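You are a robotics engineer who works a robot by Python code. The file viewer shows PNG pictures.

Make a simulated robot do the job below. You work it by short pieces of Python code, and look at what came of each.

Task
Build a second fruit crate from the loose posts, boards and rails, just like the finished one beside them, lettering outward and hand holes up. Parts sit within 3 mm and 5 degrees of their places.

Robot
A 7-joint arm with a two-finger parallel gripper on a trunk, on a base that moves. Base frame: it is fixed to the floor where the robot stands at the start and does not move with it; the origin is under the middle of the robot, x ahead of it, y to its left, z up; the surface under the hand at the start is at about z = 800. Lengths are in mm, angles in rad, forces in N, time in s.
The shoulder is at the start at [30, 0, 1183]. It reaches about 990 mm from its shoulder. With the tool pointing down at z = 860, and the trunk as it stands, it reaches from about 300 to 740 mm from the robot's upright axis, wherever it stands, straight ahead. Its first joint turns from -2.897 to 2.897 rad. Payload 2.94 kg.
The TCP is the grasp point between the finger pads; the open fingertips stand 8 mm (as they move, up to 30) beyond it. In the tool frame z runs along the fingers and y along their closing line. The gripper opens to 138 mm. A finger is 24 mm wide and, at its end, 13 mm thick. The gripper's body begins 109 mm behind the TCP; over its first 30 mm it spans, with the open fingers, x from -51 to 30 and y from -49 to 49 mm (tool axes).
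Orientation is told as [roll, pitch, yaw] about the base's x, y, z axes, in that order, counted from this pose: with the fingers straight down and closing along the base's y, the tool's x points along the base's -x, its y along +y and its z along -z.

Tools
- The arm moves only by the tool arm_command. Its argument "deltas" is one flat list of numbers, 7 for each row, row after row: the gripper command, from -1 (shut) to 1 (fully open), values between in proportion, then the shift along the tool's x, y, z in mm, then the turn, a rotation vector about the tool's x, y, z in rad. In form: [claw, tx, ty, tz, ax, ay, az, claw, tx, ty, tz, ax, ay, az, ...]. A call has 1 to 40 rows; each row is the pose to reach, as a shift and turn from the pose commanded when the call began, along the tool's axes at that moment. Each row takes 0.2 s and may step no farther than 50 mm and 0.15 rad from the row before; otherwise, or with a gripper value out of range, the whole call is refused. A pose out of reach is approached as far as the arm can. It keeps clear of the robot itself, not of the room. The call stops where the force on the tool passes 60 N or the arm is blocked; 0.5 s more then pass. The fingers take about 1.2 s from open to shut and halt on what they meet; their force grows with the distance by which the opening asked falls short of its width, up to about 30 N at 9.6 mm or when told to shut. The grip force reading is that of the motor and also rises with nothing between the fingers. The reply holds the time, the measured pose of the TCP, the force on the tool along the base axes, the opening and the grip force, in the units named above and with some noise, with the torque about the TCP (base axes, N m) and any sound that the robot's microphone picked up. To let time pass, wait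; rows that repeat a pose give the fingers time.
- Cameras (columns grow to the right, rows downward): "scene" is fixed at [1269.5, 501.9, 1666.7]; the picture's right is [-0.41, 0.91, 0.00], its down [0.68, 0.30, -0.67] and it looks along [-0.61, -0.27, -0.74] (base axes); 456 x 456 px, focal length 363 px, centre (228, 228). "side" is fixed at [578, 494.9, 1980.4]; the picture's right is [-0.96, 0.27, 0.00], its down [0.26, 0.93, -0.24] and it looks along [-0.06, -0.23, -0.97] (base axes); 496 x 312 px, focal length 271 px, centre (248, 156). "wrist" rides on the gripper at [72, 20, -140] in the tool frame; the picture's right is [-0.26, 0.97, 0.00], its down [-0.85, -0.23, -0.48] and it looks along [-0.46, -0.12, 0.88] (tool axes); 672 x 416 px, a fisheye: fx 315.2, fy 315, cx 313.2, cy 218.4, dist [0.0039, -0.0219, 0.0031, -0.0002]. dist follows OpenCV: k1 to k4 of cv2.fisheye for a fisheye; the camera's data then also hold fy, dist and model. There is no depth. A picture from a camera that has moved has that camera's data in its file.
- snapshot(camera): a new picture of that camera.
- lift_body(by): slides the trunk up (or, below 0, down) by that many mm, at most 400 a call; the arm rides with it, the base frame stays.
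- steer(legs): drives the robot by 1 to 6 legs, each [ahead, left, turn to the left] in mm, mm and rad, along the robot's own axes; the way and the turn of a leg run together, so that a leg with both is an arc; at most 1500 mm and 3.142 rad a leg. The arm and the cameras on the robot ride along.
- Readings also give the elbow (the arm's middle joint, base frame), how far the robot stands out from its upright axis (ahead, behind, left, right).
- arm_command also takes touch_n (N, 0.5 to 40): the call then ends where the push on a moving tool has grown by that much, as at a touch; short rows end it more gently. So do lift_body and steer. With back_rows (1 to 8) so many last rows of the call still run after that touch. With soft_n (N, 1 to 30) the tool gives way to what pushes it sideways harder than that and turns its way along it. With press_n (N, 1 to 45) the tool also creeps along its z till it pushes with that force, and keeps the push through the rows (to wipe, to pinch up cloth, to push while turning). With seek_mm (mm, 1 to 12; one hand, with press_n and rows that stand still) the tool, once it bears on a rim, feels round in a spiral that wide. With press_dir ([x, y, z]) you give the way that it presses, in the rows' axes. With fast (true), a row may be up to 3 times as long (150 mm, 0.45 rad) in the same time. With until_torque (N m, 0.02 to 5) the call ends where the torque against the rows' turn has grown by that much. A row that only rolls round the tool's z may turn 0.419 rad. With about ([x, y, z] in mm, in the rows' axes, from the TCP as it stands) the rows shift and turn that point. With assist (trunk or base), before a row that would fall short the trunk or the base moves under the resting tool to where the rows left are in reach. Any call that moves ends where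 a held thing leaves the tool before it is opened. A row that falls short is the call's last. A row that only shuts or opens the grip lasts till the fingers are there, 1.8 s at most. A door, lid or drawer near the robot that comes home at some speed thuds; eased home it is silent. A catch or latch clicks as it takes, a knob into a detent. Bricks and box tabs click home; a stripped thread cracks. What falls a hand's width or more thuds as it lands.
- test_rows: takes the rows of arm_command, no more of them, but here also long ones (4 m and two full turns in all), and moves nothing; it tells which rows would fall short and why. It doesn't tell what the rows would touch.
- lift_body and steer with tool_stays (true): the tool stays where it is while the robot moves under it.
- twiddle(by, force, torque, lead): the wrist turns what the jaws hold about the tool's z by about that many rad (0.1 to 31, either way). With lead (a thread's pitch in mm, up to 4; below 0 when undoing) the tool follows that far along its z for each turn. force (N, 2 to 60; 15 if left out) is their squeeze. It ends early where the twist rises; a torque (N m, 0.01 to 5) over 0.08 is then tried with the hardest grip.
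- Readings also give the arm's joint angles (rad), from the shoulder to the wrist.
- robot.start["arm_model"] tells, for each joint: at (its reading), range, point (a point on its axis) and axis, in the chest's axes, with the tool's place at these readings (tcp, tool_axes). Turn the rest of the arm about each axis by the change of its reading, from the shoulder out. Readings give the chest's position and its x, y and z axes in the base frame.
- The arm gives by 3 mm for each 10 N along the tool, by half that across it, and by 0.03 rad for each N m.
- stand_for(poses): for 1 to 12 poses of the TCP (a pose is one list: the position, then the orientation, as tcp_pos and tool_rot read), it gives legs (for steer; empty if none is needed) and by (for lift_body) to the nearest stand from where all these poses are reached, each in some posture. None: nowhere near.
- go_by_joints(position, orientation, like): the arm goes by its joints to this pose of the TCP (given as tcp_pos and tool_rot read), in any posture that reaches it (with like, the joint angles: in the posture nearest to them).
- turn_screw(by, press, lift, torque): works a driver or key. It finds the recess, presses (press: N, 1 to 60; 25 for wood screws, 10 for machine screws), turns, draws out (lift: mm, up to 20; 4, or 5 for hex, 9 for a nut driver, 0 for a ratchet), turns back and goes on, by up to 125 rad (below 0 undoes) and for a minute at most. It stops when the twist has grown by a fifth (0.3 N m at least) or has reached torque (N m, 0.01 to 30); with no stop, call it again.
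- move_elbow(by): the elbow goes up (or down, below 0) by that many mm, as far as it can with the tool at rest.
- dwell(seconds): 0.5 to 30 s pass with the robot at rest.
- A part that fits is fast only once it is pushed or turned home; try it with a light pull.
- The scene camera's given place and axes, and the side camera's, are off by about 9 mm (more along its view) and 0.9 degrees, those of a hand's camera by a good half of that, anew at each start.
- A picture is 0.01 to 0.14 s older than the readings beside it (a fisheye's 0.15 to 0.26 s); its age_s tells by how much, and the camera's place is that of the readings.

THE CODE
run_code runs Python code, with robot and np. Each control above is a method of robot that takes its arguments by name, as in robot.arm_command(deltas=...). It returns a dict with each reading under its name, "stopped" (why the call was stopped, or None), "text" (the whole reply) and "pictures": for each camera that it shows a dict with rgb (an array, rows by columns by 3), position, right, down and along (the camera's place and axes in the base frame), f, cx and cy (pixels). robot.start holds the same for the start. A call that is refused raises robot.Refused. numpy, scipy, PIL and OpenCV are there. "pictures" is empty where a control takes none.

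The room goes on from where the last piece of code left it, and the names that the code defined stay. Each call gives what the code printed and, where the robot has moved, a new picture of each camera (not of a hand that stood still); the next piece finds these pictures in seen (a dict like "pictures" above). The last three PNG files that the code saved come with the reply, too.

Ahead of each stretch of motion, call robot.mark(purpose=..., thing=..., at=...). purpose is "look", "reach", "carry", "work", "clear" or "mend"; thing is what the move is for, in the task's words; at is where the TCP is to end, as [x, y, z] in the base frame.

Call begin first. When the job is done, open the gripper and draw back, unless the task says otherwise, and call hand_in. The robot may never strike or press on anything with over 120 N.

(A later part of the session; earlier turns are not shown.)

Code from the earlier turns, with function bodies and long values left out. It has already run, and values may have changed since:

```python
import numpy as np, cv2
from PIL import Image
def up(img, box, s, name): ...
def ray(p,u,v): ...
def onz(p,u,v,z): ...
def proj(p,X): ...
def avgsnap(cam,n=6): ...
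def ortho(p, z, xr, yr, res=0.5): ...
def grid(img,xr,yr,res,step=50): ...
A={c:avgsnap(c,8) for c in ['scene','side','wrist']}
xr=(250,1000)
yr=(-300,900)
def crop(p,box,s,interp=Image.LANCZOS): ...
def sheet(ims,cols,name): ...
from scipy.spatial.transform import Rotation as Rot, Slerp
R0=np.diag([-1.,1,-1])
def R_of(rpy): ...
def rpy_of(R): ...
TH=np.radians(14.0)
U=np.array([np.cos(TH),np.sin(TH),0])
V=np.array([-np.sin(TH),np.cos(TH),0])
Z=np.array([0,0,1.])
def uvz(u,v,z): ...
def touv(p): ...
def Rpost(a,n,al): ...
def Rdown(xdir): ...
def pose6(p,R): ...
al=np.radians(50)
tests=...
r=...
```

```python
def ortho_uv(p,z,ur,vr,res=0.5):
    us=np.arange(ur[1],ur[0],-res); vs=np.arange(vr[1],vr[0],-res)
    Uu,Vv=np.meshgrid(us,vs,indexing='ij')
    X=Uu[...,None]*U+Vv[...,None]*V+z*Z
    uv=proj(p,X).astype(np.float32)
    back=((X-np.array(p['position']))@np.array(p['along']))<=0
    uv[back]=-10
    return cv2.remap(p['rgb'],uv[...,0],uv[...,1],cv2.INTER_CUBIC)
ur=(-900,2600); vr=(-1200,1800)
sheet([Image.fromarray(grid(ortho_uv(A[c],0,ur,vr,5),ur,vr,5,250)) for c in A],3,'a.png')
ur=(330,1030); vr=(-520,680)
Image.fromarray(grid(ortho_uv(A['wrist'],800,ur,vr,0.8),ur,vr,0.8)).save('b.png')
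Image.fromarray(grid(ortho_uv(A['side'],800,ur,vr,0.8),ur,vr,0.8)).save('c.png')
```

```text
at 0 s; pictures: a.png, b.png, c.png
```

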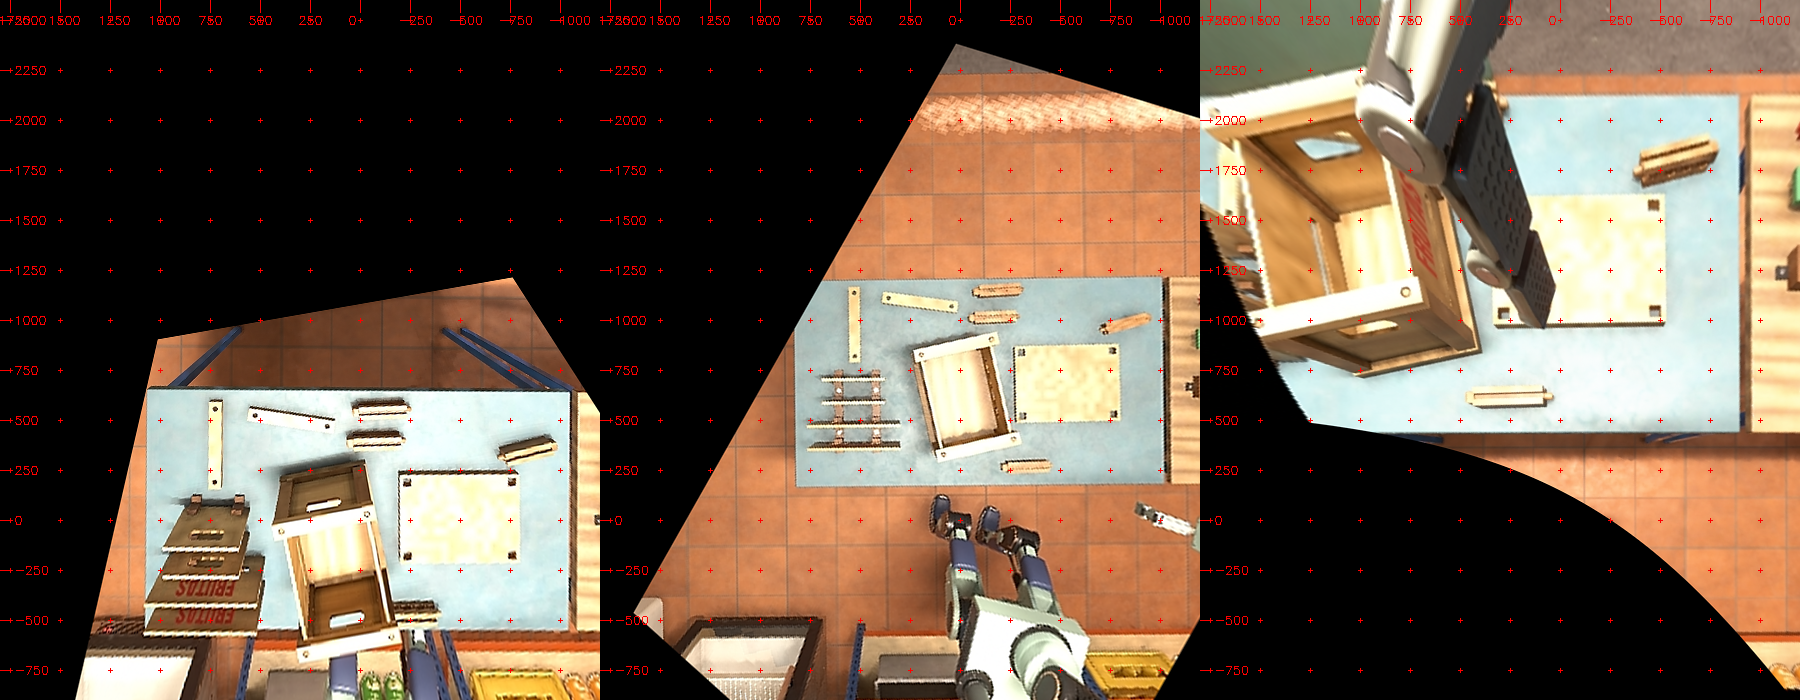

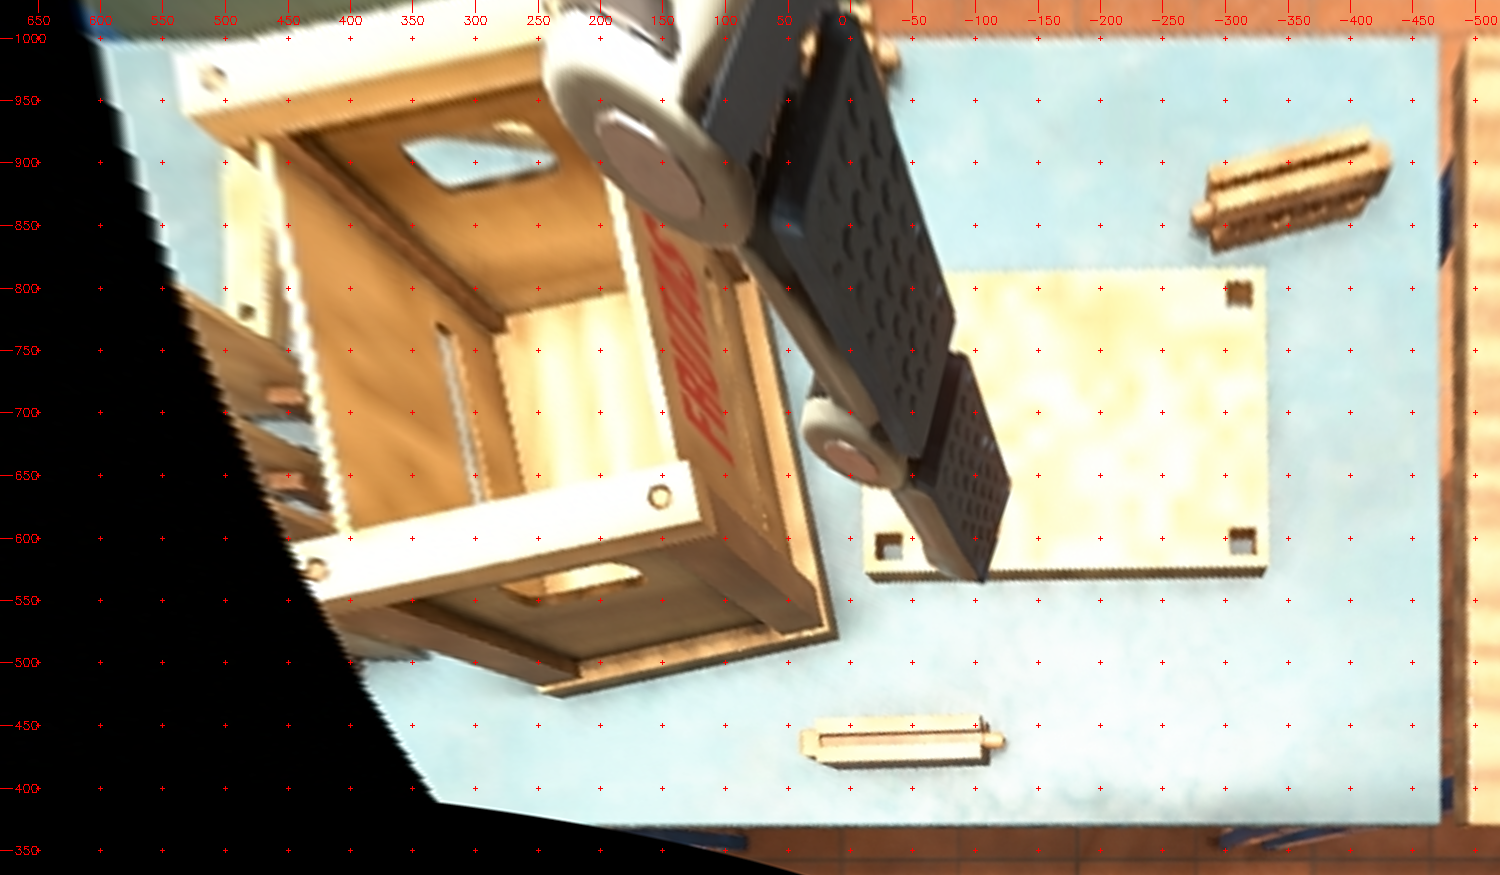

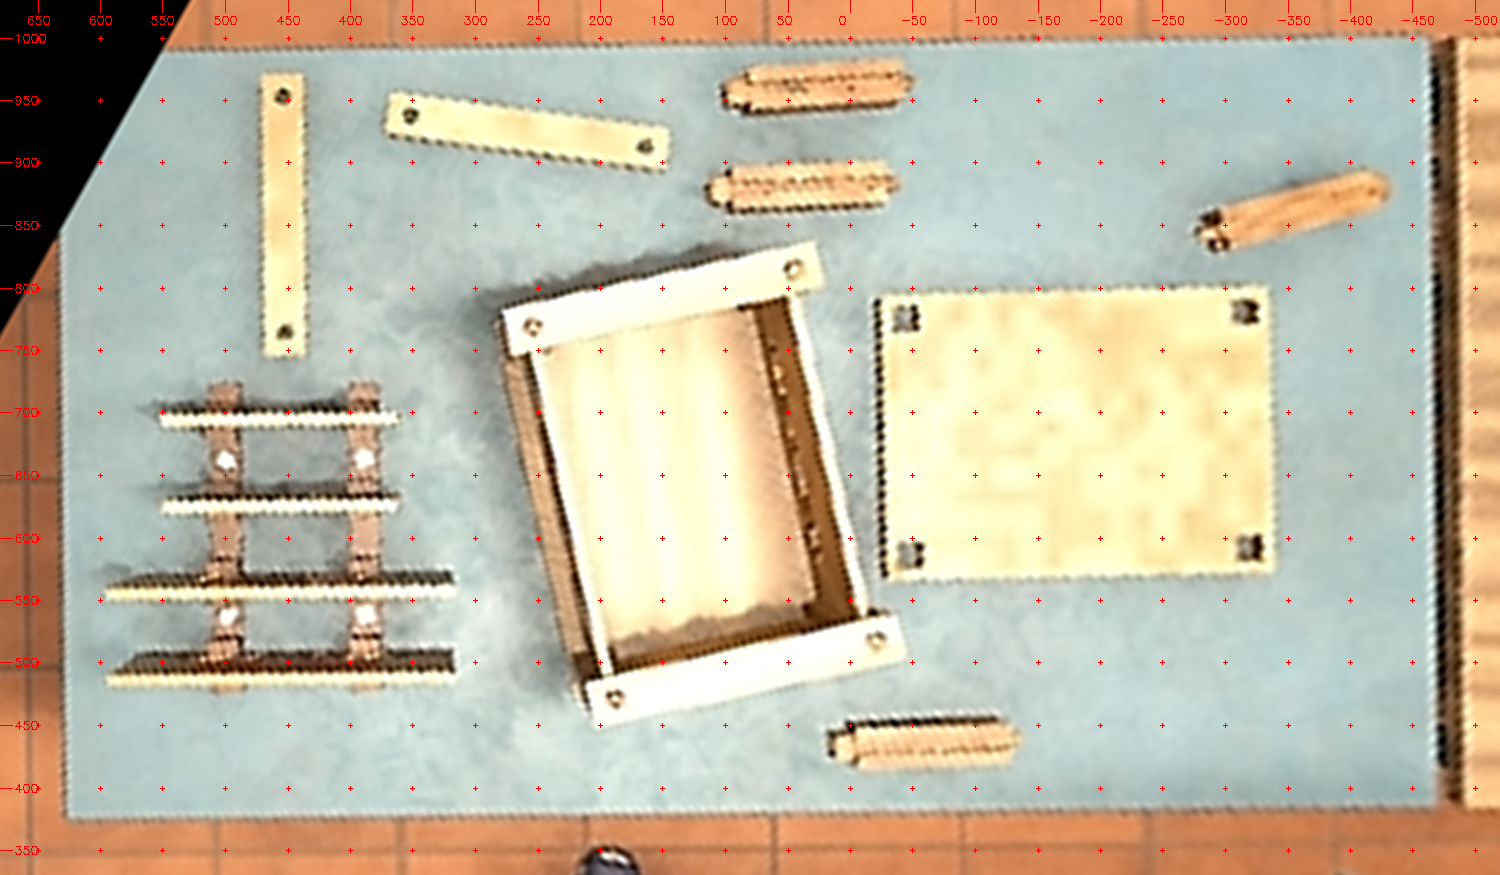

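```python
AM=robot.start['arm_model']
q_at=np.array(AM['at']); q_rng=np.array(AM['range']); Jp=np.array(AM['point']); Ja=np.array(AM['axis']); Ja/=np.linalg.norm(Ja,axis=1)[:,None]
def fk(q,full=False):
    R=np.eye(3); t=np.zeros(3); pts=[];axs=[]
    for i in range(7):
        p=R@Jp[i]+t; a=R@Ja[i]; pts.append(p); axs.append(a)
        Ri=Rot.from_rotvec(a*(q[i]-q_at[i])).as_matrix()
        R=Ri@R; t=Ri@(t-p)+p
    P=R@np.array(AM['tcp'])+t; RR=R@np.array(AM['tool_axes']).T
    return (P,RR,np.array(pts),np.array(axs)) if full else (P,RR)
def ik(P,R,q0,base,iters=60):
    # base=(x,y,heading,chest z)
    Rb=Rot.from_euler('z',base[2]).as_matrix(); Pl=Rb.T@(np.array(P)-np.array([base[0],base[1],base[3]])); Rl=Rb.T@R
    q=np.array(q0,float)
    for _ in range(iters):
        p,r,pts,axs=fk(q,True)
        e=np.r_[(Pl-p)/300,Rot.from_matrix(Rl@r.T).as_rotvec()]
        J=np.vstack([np.cross(axs,p-pts).T/300,axs.T])
        Ji=J.T@np.linalg.inv(J@J.T+1e-4*np.eye(6))
        g=np.zeros(7); g[2]=-0.1*q[2]
        dq=Ji@e+(np.eye(7)-Ji@J)@g
        dq*=min(1,0.3/max(1e-9,np.abs(dq).max()))
        q=np.clip(q+dq,q_rng[:,0],q_rng[:,1])
    return q,np.linalg.norm(e[:3])*300,np.linalg.norm(e[3:])
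ST={'p':np.array(robot.start['tcp_pos']),'R':R_of(robot.start['tool_rot']),'g':1.0,'r':robot.start}
def rows_abs(poses,p0=None,R0_=None):
    p0=ST['p'] if p0 is None else p0; Rr=ST['R'] if R0_ is None else R0_
    out=[]
    for (p,R,g) in poses:
        out+= [float(g)]+[float(x) for x in Rr.T@(np.array(p)-p0)]+[float(x) for x in Rot.from_matrix(Rr.T@R).as_rotvec()]
    return out
for r_,z_ in [(720,905),(730,905),(738,905),(725,960),(700,1050),(720,1050),(690,830),(720,830)]:
    print(r_,z_,robot.test_rows(deltas=rows_abs([([r_,0,z_],Rdown([0,1,0]),1)]))['text'][:300])
```

```text
720 905 every row is in reach
730 905 every row is in reach
738 905 every row is in reach
725 960 every row is in reach
700 1050 every row is in reach
720 1050 every row is in reach
690 830 every row is in reach
720 830 every row is in reach
at 0 s; pictures: scene, wrist, side
```

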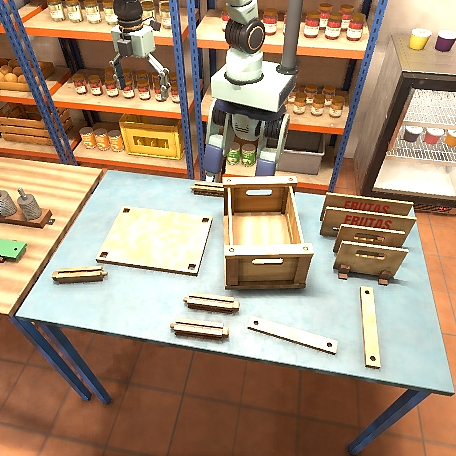

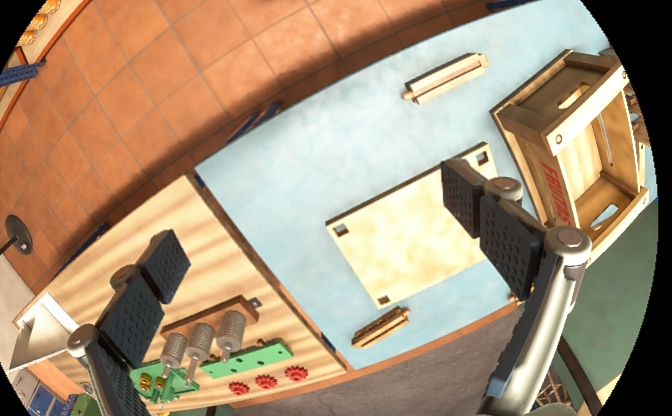

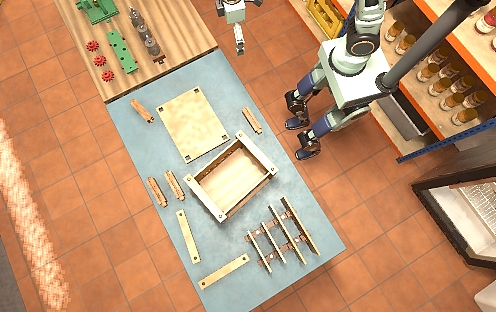

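```python
def sim_stand(seq,su,sv,hd,dz=0):
    # express poses as seen from a stand, put them into the present robot frame
    r=ST['r']; cp=np.array(r['chest position']); ca=np.array(r['chest axes']); h0=np.arctan2(ca[0][1],ca[0][0])
    Rb=Rot.from_euler('z',h0-hd).as_matrix(); b=uvz(su,sv,0)
    return [(Rb@(np.array(p)-b)+np.array([cp[0],cp[1],-dz]),Rb@R,g) for p,R,g in seq]
def postpose(c,a,n,al,s=10,back=18,lift=0):
    R=Rpost(a,n,al); return (np.array(c)+a*s-R[:,2]*back+Z*lift,R,0.)
def ikseq(seq,su,sv,hd,cz=1182.5,q0=None,names=None):
    b=uvz(su,sv,0); q=np.array(q_at if q0 is None else q0); pp,RR=None,None
    for k,(p,R,g) in enumerate(seq):
        if pp is not None:
            sl=Slerp([0,1],Rot.from_matrix([RR,R]))
            for t in np.linspace(0,1,8)[1:-1]:
                q,_,_=ik(pp+(p-pp)*t,sl(t).as_matrix(),q,(b[0],b[1],hd,cz),10)
        q,e,er=ik(p,R,q,(b[0],b[1],hd,cz)); pp,RR=p,R
        print(names[k] if names else k,q.round(2),round(e,1),round(er,3))
    return q
al=np.radians(55)
a2=-0.235*U+0.972*V
seq=[postpose(uvz(437,-50,815),-V,Z,al,lift=100),postpose(uvz(437,-50,815),-V,Z,al),postpose(uvz(437,-50,815),-V,Z,al,lift=100),
 postpose(uvz(592,-314,875),Z,V,al,lift=40),postpose(uvz(592,-314,875),Z,V,al),
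 (uvz(650,-300,1050),Rdown(-U),0),
 postpose(uvz(865,-352,815),a2,Z,al,lift=80),postpose(uvz(865,-352,815),a2,Z,al),postpose(uvz(865,-352,815),a2,Z,al,lift=80),
 postpose(uvz(590,-38,875),Z,U,al,lift=60),postpose(uvz(590,-38,875),Z,U,al)]
for su,sv in [(80,-200),(80,-260)]:
    print(su,sv); ikseq(seq,su,sv,TH)
    print(robot.test_rows(deltas=rows_abs(sim_stand(seq[:5],su,sv,TH)))['text'][:500])
    print(robot.test_rows(deltas=rows_abs(sim_stand(seq[5:],su,sv,TH)))['text'][:500])
```

```text
80 -200
0 [0.31 0.74 0.02 2.29 1.2  0.98 0.13] 0.0 0.0
1 [ 0.29  1.05  0.    2.16  1.32  0.94 -0.07] 0.0 0.0
2 [ 0.29  0.74 -0.    2.29  1.21  1.    0.13] 0.0 0.0
3 [-0.15  0.71 -0.05  1.84 -0.8   0.85  2.3 ] 0.0 0.0
4 [-0.11  0.8  -0.    1.83 -0.89  0.82  2.4 ] 0.0 0.0
5 [ 0.19  0.59  0.02  1.5  -0.01  1.06 -0.18] 0.0 0.0
6 [-0.13  1.61 -0.    0.27 -1.    1.31 -1.38] 0.0 0.0
7 [-0.12  1.83  0.02  0.03 -1.01  1.31 -1.39] 21.2 0.014
8 [-0.13  1.61  0.    0.27 -1.    1.31 -1.37] 0.0 0.0
9 [-0.24  1.12  0.01  0.92  0.13  1.7  -2.92] 0.0 0.0
10 [-0.25  1.22  0.    0.9   0.14  1.62 -2.93] 0.0 0.0
every row is in reach
would fall short: row 3, 4 (row 3: the arm is stretched; short by 70.0 mm and 0.0 rad; another posture of the arm reaches the last pose; with assist the robot looks for a place from which the rows are in reach)
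80 -260
0 [0.14 0.73 0.03 2.33 1.39 0.95 0.1 ] 0.0 0.0
1 [ 0.12  1.05  0.    2.19  1.52  0.95 -0.12] 0.0 0.0
2 [ 0.11  0.73 -0.    2.33  1.4   0.97  0.1 ] 0.0 0.0
3 [-0.26  0.73 -0.05  1.8  -0.74  0.92  2.35] 0.0 0.0
4 [-0.23  0.81 -0.    1.79 -0.81  0.88  2.43] 0.0 0.0
5 [ 0.09  0.56  0.02  1.53 -0.01  1.04 -0.07] 0.0 0.0
6 [-0.21  1.72 -0.01  0.03 -0.96  1.44 -1.43] 11.7 0.008
7 [-0.2   1.83  0.02  0.03 -0.98  1.38 -1.35] 31.0 0.021
8 [-0.21  1.72  0.01  0.03 -0.97  1.44 -1.43] 11.8 0.008
9 [-2.1   2.06  0.38  0.03 -0.39  2.01 -3.  ] 743.7 1.998
10 [-2.86  2.06 -0.    0.03 -0.72  2.01 -0.22] 875.8 1.731
every row is in reach
would fall short: row 2, 3, 4 (row 2: the arm is stretched; short by 56.0 mm and 0.419 rad; another posture of the arm reaches the last pose; with assist the robot looks for a place from which the rows are in reach)
at 0 s; pictures: scene, wrist, side
```

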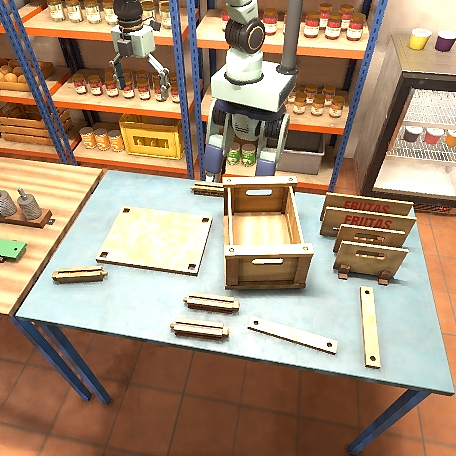

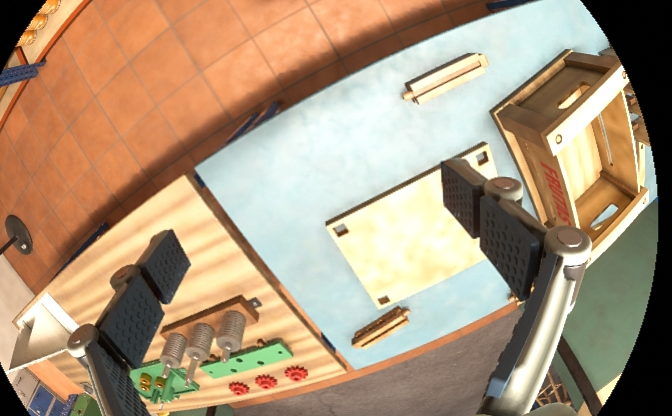

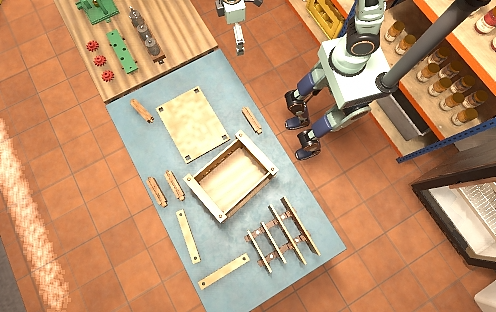

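```python
LOG=[]
def upd(r):
    ST['r']=r; ST['p']=np.array(r['tcp_pos']); ST['R']=R_of(r['tool_rot']); LOG.append(r)
    return r
def brief(r):
    print('t',r['t'],'stop',r['stopped'],'uv',touv(np.array(r['tcp_pos'])).round(1),'rot',r['tool_rot'],'F',r['ft_force'],'T',r['ft_torque'],'w',r['width'],'ff',r['finger_force'],'q',r['joint angles'],'chest',touv(np.array(r['chest position'])).round(1))
    for l in r['text'].split('\n'):
        if not any(l.startswith(k) for k in ['t:','tcp_pos','tool_rot','ft_','width','finger_force','joint','elbow','trunk tr','robot x','stands out','chest']): print('  >',l)
def base_now():
    r=ST['r']; cp=r['chest position']; ca=r['chest axes']
    return np.array([cp[0],cp[1],np.arctan2(ca[0][1],ca[0][0]),cp[2]])
def leg(b0,b1):
    d=Rot.from_euler('z',-b0[2]).as_matrix()[:2,:2]@(np.array(b1[:2])-np.array(b0[:2])); t=b1[2]-b0[2]
    if abs(t)>1e-6:
        M=np.array([[np.sin(t),-(1-np.cos(t))],[1-np.cos(t),np.sin(t)]])/t; d=np.linalg.solve(M,d)
    return [float(d[0]),float(d[1]),float(t)]
def stand(u,v,hd): p=uvz(u,v,0); return [p[0],p[1],hd]
VIEWS=[]
def view(name,n=4):
    p=avgsnap('wrist',n); p['name']=name; p['width']=ST['r']['width']; VIEWS.append(p); return p
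A['wrist']['name']='start'; A['wrist']['width']=138.1; VIEWS.append(A['wrist'])
robot.mark(purpose='reach',thing='post at the far right',at=[905,-120,830])
L=leg(base_now(),stand(78,-90,TH)); print(L)
r=upd(robot.steer(legs=[L])); brief(r); print(r['text'])
p=view('N1')
```

```text
[88.64375688464911, -79.72376256932284, 0.24434609527920614]
t 1.6 stop None uv [ 523.6 -241.6 1138. ] rot [0.001, 0.001, 0.248] F [-0.8, 0.9, -0.3] T [0.03, 0.02, -0.03] w 138.1 ff 0.1 q [0.391, 0.216, 0.047, 1.791, -0.01, 1.134, -0.34] chest [  78.2  -91.2 1184.5]
t: 1.6
tcp_pos: [566.5, -107.8, 1138.0]
tool_rot: [0.001, 0.001, 0.248]
ft_force: [-0.8, 0.9, -0.3]
ft_torque: [0.03, 0.02, -0.03]
width: 138.1
finger_force: 0.1
joint angles: [0.391, 0.216, 0.047, 1.791, -0.01, 1.134, -0.34]
elbow: [236.0, -75.7, 1528.0]
trunk travel left (down, up): [-403.0, 50.0]
robot x, y, heading: [95.8, -73.4, 0.247]
stands out: [496.0, 283.0, 283.0, 283.0]
chest position: [97.9, -69.6, 1184.5]
chest axes: [[0.9697, 0.2443, -0.0001], [-0.2443, 0.9697, 0.0001], [0.0001, -0.0001, 1.0]]
at 2 s; pictures: scene, wrist, side
```

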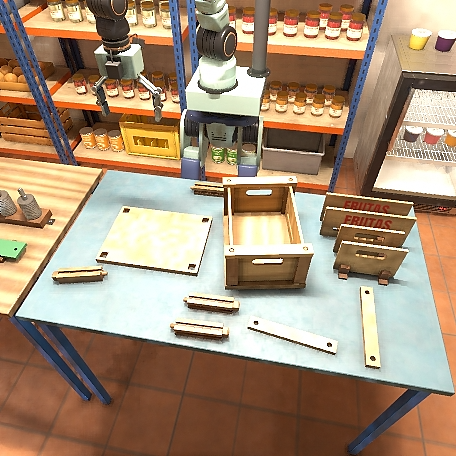

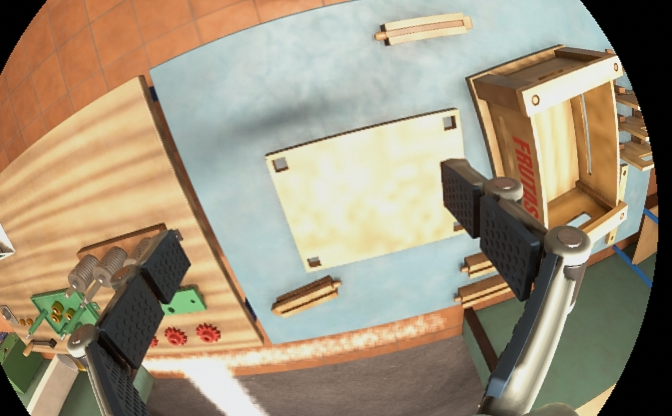

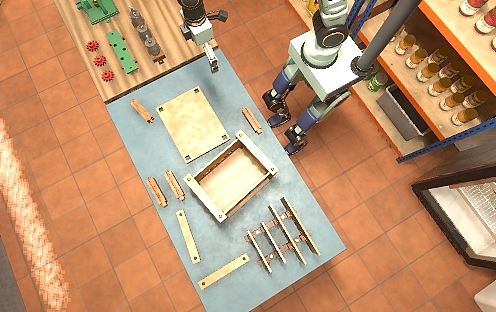

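```python
p=VIEWS[-1]
crop(p,(336,150,672,416),4).save('a.png')
ur=(500,3500); vr=(-1500,3000)
Image.fromarray(grid(ortho_uv(p,0,ur,vr,4),ur,vr,4,250)).save('b.png')
ur=(350,1030); vr=(-500,200)
Image.fromarray(grid(ortho_uv(p,812,ur,vr,0.6),ur,vr,0.6)).save('c.png')
```

```text
at 2 s; pictures: a.png, b.png, c.png
```

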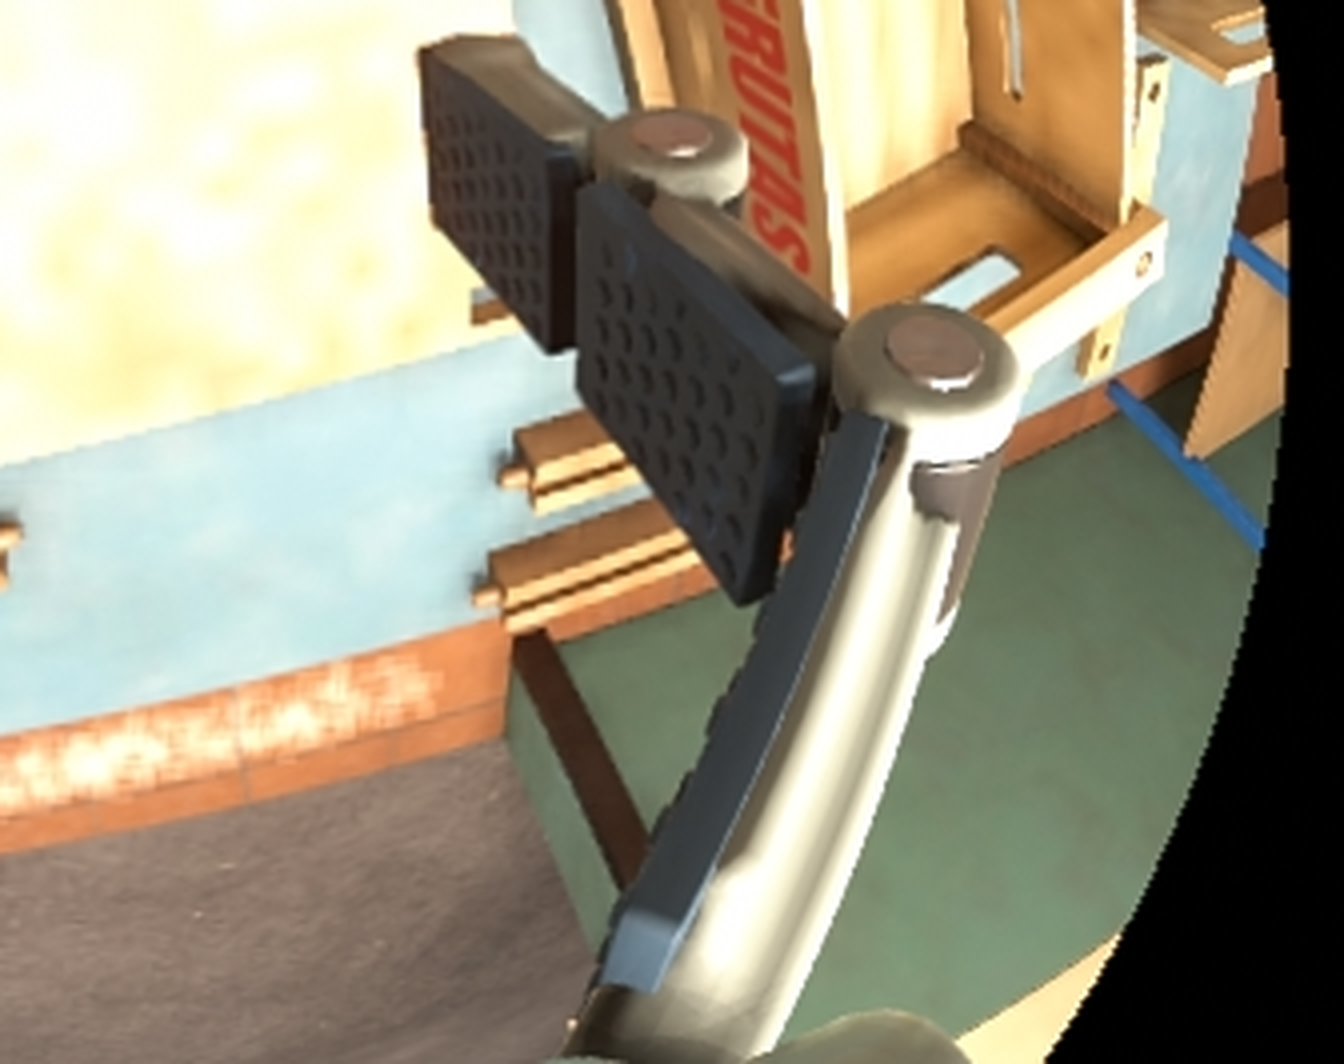

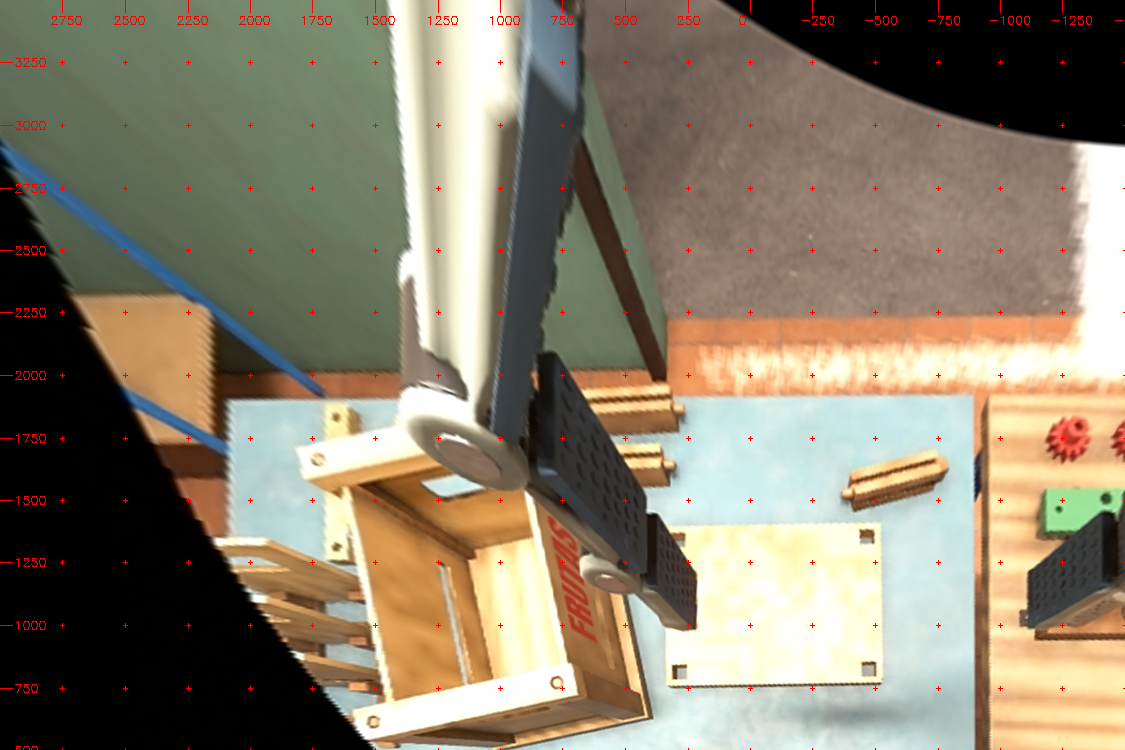

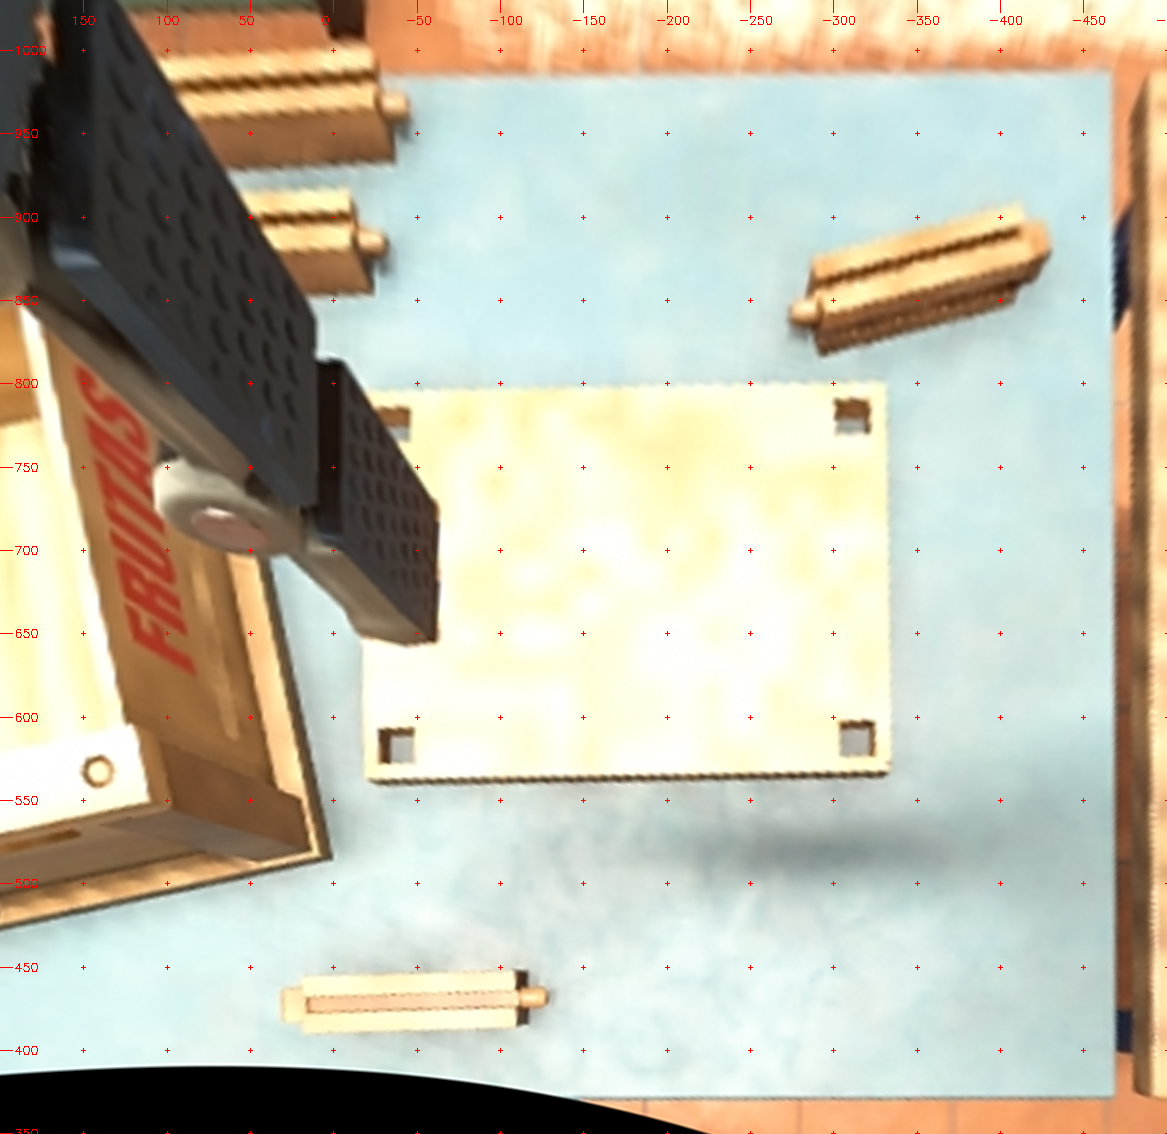

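```python
from scipy.interpolate import PchipInterpolator, CubicSpline
from scipy.spatial.transform import RotationSpline
def gw(w): return w/138*2-1
def path(wps,vmax=42,wmax=0.125,minrows=2,ease=True):
    P=[ST['p']]+[np.array(w[0],float) for w in wps]; Rs=[ST['R']]+[w[1] for w in wps]; G=[ST['g']]+[w[2] for w in wps]
    s=[0]
    for i in range(len(wps)):
        s.append(s[-1]+max(np.linalg.norm(P[i+1]-P[i])/vmax,Rot.from_matrix(Rs[i].T@Rs[i+1]).magnitude()/wmax,1e-3))
    s=np.array(s); fp=PchipInterpolator(s,np.array(P),axis=0) if len(wps)>1 else (lambda t:P[0]+(P[1]-P[0])*t/s[-1])
    fr=Slerp(s,Rot.from_matrix(Rs))
    n=max(minrows,int(np.ceil(s[-1]))+(2 if ease else 0))
    while True:
        w=np.ones(n)
        if ease and n>=4: w[0]=0.4; w[-1]=0.3; w[1]=0.8; w[-2]=0.7
        ts=np.minimum(np.cumsum(w)/w.sum()*s[-1],s[-1])
        out=[(np.array(fp(t)),fr(t).as_matrix(),float(np.interp(t,s,G))) for t in ts]
        pp=[P[0]]+[o[0] for o in out]; rr=[Rs[0]]+[o[1] for o in out]
        if max(np.linalg.norm(pp[i+1]-pp[i]) for i in range(n))<48 and max(Rot.from_matrix(rr[i].T@rr[i+1]).magnitude() for i in range(n))<0.145: return out
        n+=1
def test(poses): 
    t=robot.test_rows(deltas=rows_abs(poses))['text']; return t
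def run(poses,check=True,**kw):
    assert len(poses)<=40,len(poses)
    if check:
        t=test(poses)
        if not t.startswith('every row'): print('NOT RUN:',t); raise RuntimeError(t)
    r=robot.arm_command(deltas=rows_abs(poses),**kw); ST['g']=poses[-1][2]; upd(r); brief(r)
    print('   err',touv(ST['p']-poses[-1][0]).round(2),Rot.from_matrix(ST['R']@poses[-1][1].T).as_rotvec().round(4),'rows',len(poses))
    return r
def go(wps,vmax=42,wmax=0.125,minrows=2,**kw): return run(path(wps,vmax,wmax,minrows),**kw)
a2=-0.25*U+0.968*V; a2/=np.linalg.norm(a2)
Rm=Rpost(a2,Z,np.radians(20))
Rm=Rot.from_rotvec(-Z*0.35).as_matrix()@Rm
print(touv(Rm[:,0]),touv(Rm[:,2]))
robot.mark(purpose='reach',thing='post at the far right',at=[905,-120,830])
go([(uvz(690,-235,1110),Rm,gw(64))])
p=view('m1')
```

```text
[-0.09124886 -0.93525177  0.34202014] [-0.03321187 -0.3404038  -0.93969262]
t 5.4 stop None uv [ 691.3 -235.5 1111. ] rot [-0.002, 0.35, 1.717] F [-0.2, 0.1, -0.2] T [0.01, -0.01, -0.01] w 64.0 ff 0.3 q [0.222, 0.684, 0.227, 1.215, -0.511, 1.314, -1.367] chest [  78.3  -91.4 1184.5]
   err [ 1.25 -0.53  1.  ] [-0.0006 -0.002  -0.0002] rows 15
at 5 s; pictures: scene, wrist, side
```

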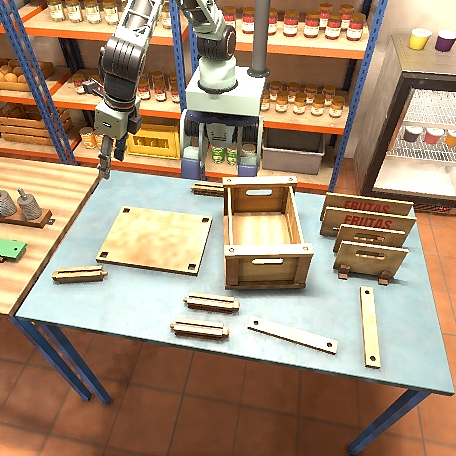

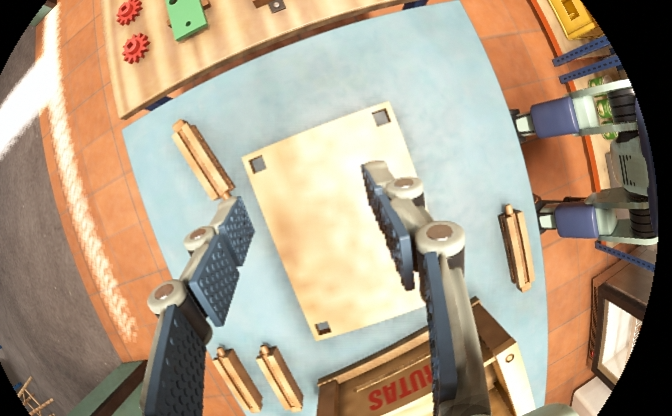

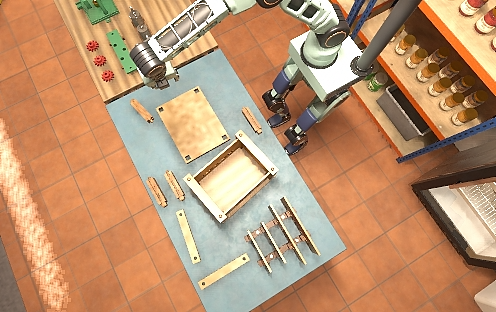

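```python
r=upd(robot.lift_body(by=-140)); brief(r); print(r['stands out'])
p=view('m2')
crop(p,(120,40,460,380),4).save('a.png')
```

```text
t 7.7 stop None uv [ 691.4 -235.5  972. ] rot [-0.001, 0.35, 1.715] F [-0.1, 0.2, 0.6] T [0.01, -0.02, -0.01] w 64.0 ff 0.0 q [0.225, 0.682, 0.234, 1.215, -0.515, 1.316, -1.365] chest [  78.6  -91.1 1041.4]
[669.0, 283.0, 283.0, 283.0]
at 8 s; pictures: scene, wrist, side, a.png
```

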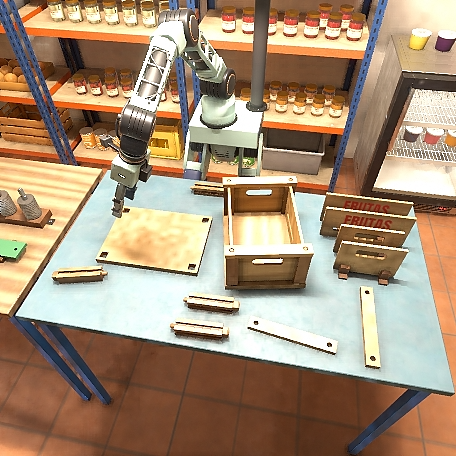

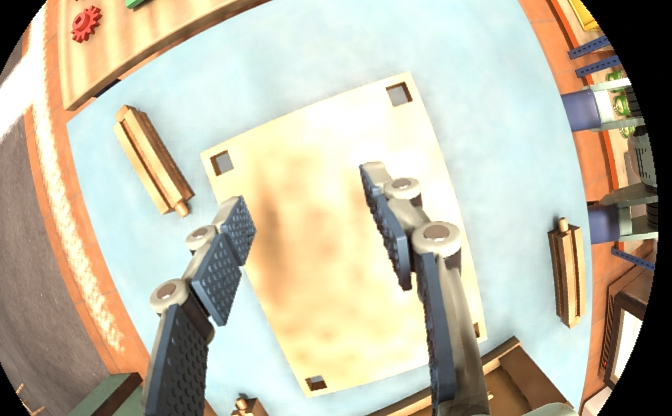

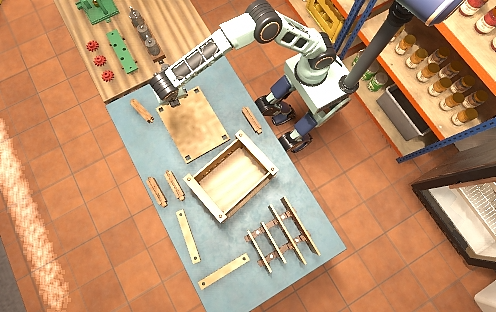

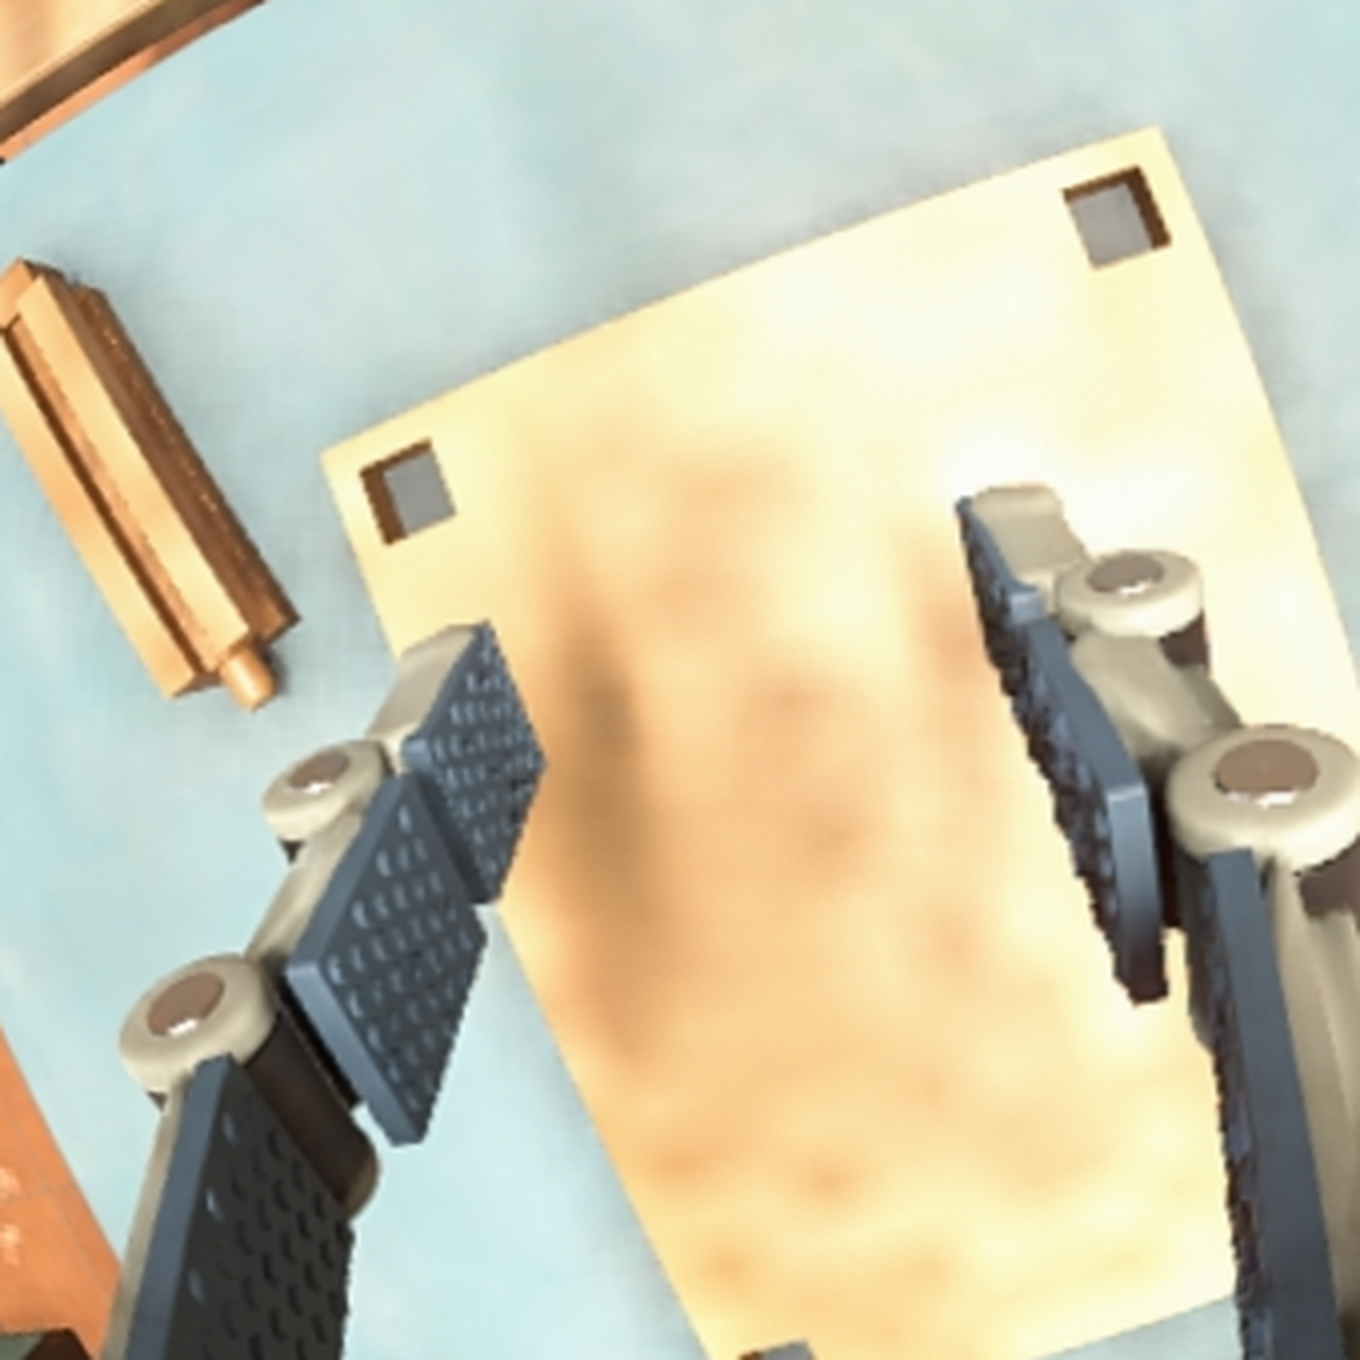

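```python
from scipy.optimize import least_squares
from scipy.ndimage import map_coordinates, gaussian_filter1d
# nominal camera in tool frame (from start data)
p=robot.start['pictures']['wrist']; Rt=R_of(robot.start['tool_rot'])
def camR(p): return np.stack([p['right'],p['down'],p['along']],1)
CN_R=np.mean([R_of(r['tool_rot']).T@camR(v) for r,v in zip([robot.start]+LOG[:3],VIEWS)],0); CN_R=Rot.from_matrix(CN_R).as_matrix()
CN_t=np.array([72,20,-140.])
print(CN_R.round(4),[ (R_of(r['tool_rot']).T@(v['position']-np.array(r['tcp_pos']))).round(2) for r,v in zip([robot.start]+LOG[:3],VIEWS)])
CAL=np.zeros(6)  # camera-frame shift (mm), rotvec (rad)
def cal(p,c=None,dp=None):
    c=CAL if c is None else c
    R=Rot.from_matrix(camR(p)).as_matrix(); q=dict(p); pos=np.array(p['position'])+R@c[:3]; R2=R@Rot.from_rotvec(c[3:6]).as_matrix()
    if dp is not None: pos=pos+dp[:3]; R2=Rot.from_rotvec(dp[3:]).as_matrix()@R2
    q['position']=pos; q['right'],q['down'],q['along']=R2[:,0],R2[:,1],R2[:,2]; return q
def find_edge(img,uv,nrm,rng=3.,pol=0,tang=1.0):
    # img: 2D or 3D float ; returns offset along nrm, strength
    ts=np.arange(-rng-1.5,rng+1.51,0.25); tg=np.array([-nrm[1],nrm[0]])
    pts=uv[None,None]+ts[None,:,None]*nrm+np.array([-tang,0,tang])[:,None,None]*tg
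    if pts[...,0].min()<1 or pts[...,1].min()<1 or pts[...,0].max()>img.shape[1]-2 or pts[...,1].max()>img.shape[0]-2: return None
    if img.ndim==2:
        pr=map_coordinates(img,[pts[...,1],pts[...,0]],order=1).mean(0); d=gaussian_filter1d(pr,2,order=1)*4
        d=np.abs(d) if pol==0 else d*pol
    else:
        d=np.sqrt(sum((gaussian_filter1d(map_coordinates(img[...,k],[pts[...,1],pts[...,0]],order=1).mean(0),2,order=1)*4)**2 for k in range(3)))
    i=6+np.argmax(d[6:-6])
    if d[i]<=0 or d[i-1]>d[i] or d[i+1]>d[i]: return None
    w=np.maximum(d[i-4:i+5]-0.5*d[i],0)
    return (w*ts[i-4:i+5]).sum()/w.sum(),d[i]
def plate_edges(m):
    cu,cv_,z,yaw,a,b,h,La,Lb=m
    eu=np.cos(yaw)*U+np.sin(yaw)*V; ev=np.cross(Z,eu); c=uvz(cu,cv_,z); E=[]
    def rect(cc,ha,hb,hole):
        cs=[cc+sa*ha*eu+sb*hb*ev for sa,sb in [(-1,-1),(1,-1),(1,1),(-1,1)]]
        for i in range(4):
            p0,p1=cs[i],cs[(i+1)%4]; out=np.cross(p1-p0,Z); out/=np.linalg.norm(out)
            E.append((p0,p1,out if not hole else -out,hole))   # 'out' points away from the bright top
    rect(c,La/2,Lb/2,False)
    for sa in (-1,1):
        for sb in (-1,1): rect(c+sa*a/2*eu+sb*b/2*ev,h/2,h/2,True)
    return E
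def collect(v,E,rng,c=None,dp=None,nlong=14,minstr=12,mask=None):
    q=cal(v,c,dp); img=v['rgb'][...,0].astype(float); obs=[]
    for k,(p0,p1,out,hole) in enumerate(E):
        for t in (np.linspace(0.25,0.75,3) if hole else np.linspace(0.04,0.96,nlong)):
            X=p0+(p1-p0)*t; uv=proj(q,X); tg=proj(q,X+(p1-p0)*1e-3)-uv; tg/=np.linalg.norm(tg); n=np.array([-tg[1],tg[0]])
            if (proj(q,X+out*0.5)-uv)@n<0: n=-n
            if not(3<uv[0]<668 and 3<uv[1]<412): continue
            if mask is not None and mask[int(uv[1]),int(uv[0])]: continue
            e=find_edge(img,uv,n,rng,-1)
            if e is None or e[1]<minstr: continue
            obs.append((k,t,uv+n*e[0],n))
    return obs
def fmask(polys):
    m=np.zeros((416,672),np.uint8)
    for P in polys: cv2.fillPoly(m,[np.array(P,np.int32)],1)
    return m.astype(bool)
M138=fmask([[(436,152),(470,152),(530,175),(600,230),(600,290),(540,416),(470,416),(490,290),(436,210)],[(195,225),(195,290),(150,370),(160,416),(60,416),(60,320),(150,222)]])
M64=fmask([[(355,156),(392,156),(428,175),(472,225),(495,416),(420,416),(410,300),(390,290),(355,190)],[(245,190),(262,232),(232,330),(212,416),(135,416),(142,285),(180,225),(215,192)]])
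VIEWS[0]['mask']=M138;VIEWS[1]['mask']=M138;VIEWS[2]['mask']=M64;VIEWS[3]['mask']=M64
m=np.array([683,-175,812,-0.012,194,274,21,230,313.])
def draw(v,E,c=None,dp=None,s=3,box=None,obs=None):
    q=cal(v,c,dp); box=box or (0,0,672,416); im=np.array(crop(v,box,s,Image.BICUBIC))
    for e in E:
        pts=proj(q,e[0]+(e[1]-e[0])*np.linspace(0,1,12)[:,None]); pts=(pts-box[:2]+0.5)*s-0.5
        cv2.polylines(im,[(pts*16).astype(np.int32)],False,(0,0,255),1,cv2.LINE_AA,4)
    for o in obs or []: cv2.circle(im,tuple(((o[2]-box[:2]+0.5)*s-0.5).round().astype(int)),1,(255,0,0),-1)
    return Image.fromarray(im)
sheet([draw(v,plate_edges(m),s=2,box=(150,50,550,416)) for v in VIEWS],2,'a.png')
```

```text
[[-2.630e-01 -8.488e-01 -4.586e-01]
 [ 9.648e-01 -2.315e-01 -1.248e-01]
 [-2.000e-04 -4.753e-01  8.798e-01]] [array([  73.32,   19.33, -140.25]), array([  73.57,   19.77, -140.41]), array([  73.3 ,   19.95, -138.5 ]), array([  71.71,   19.28, -139.27])]
at 8 s; pictures: a.png
```

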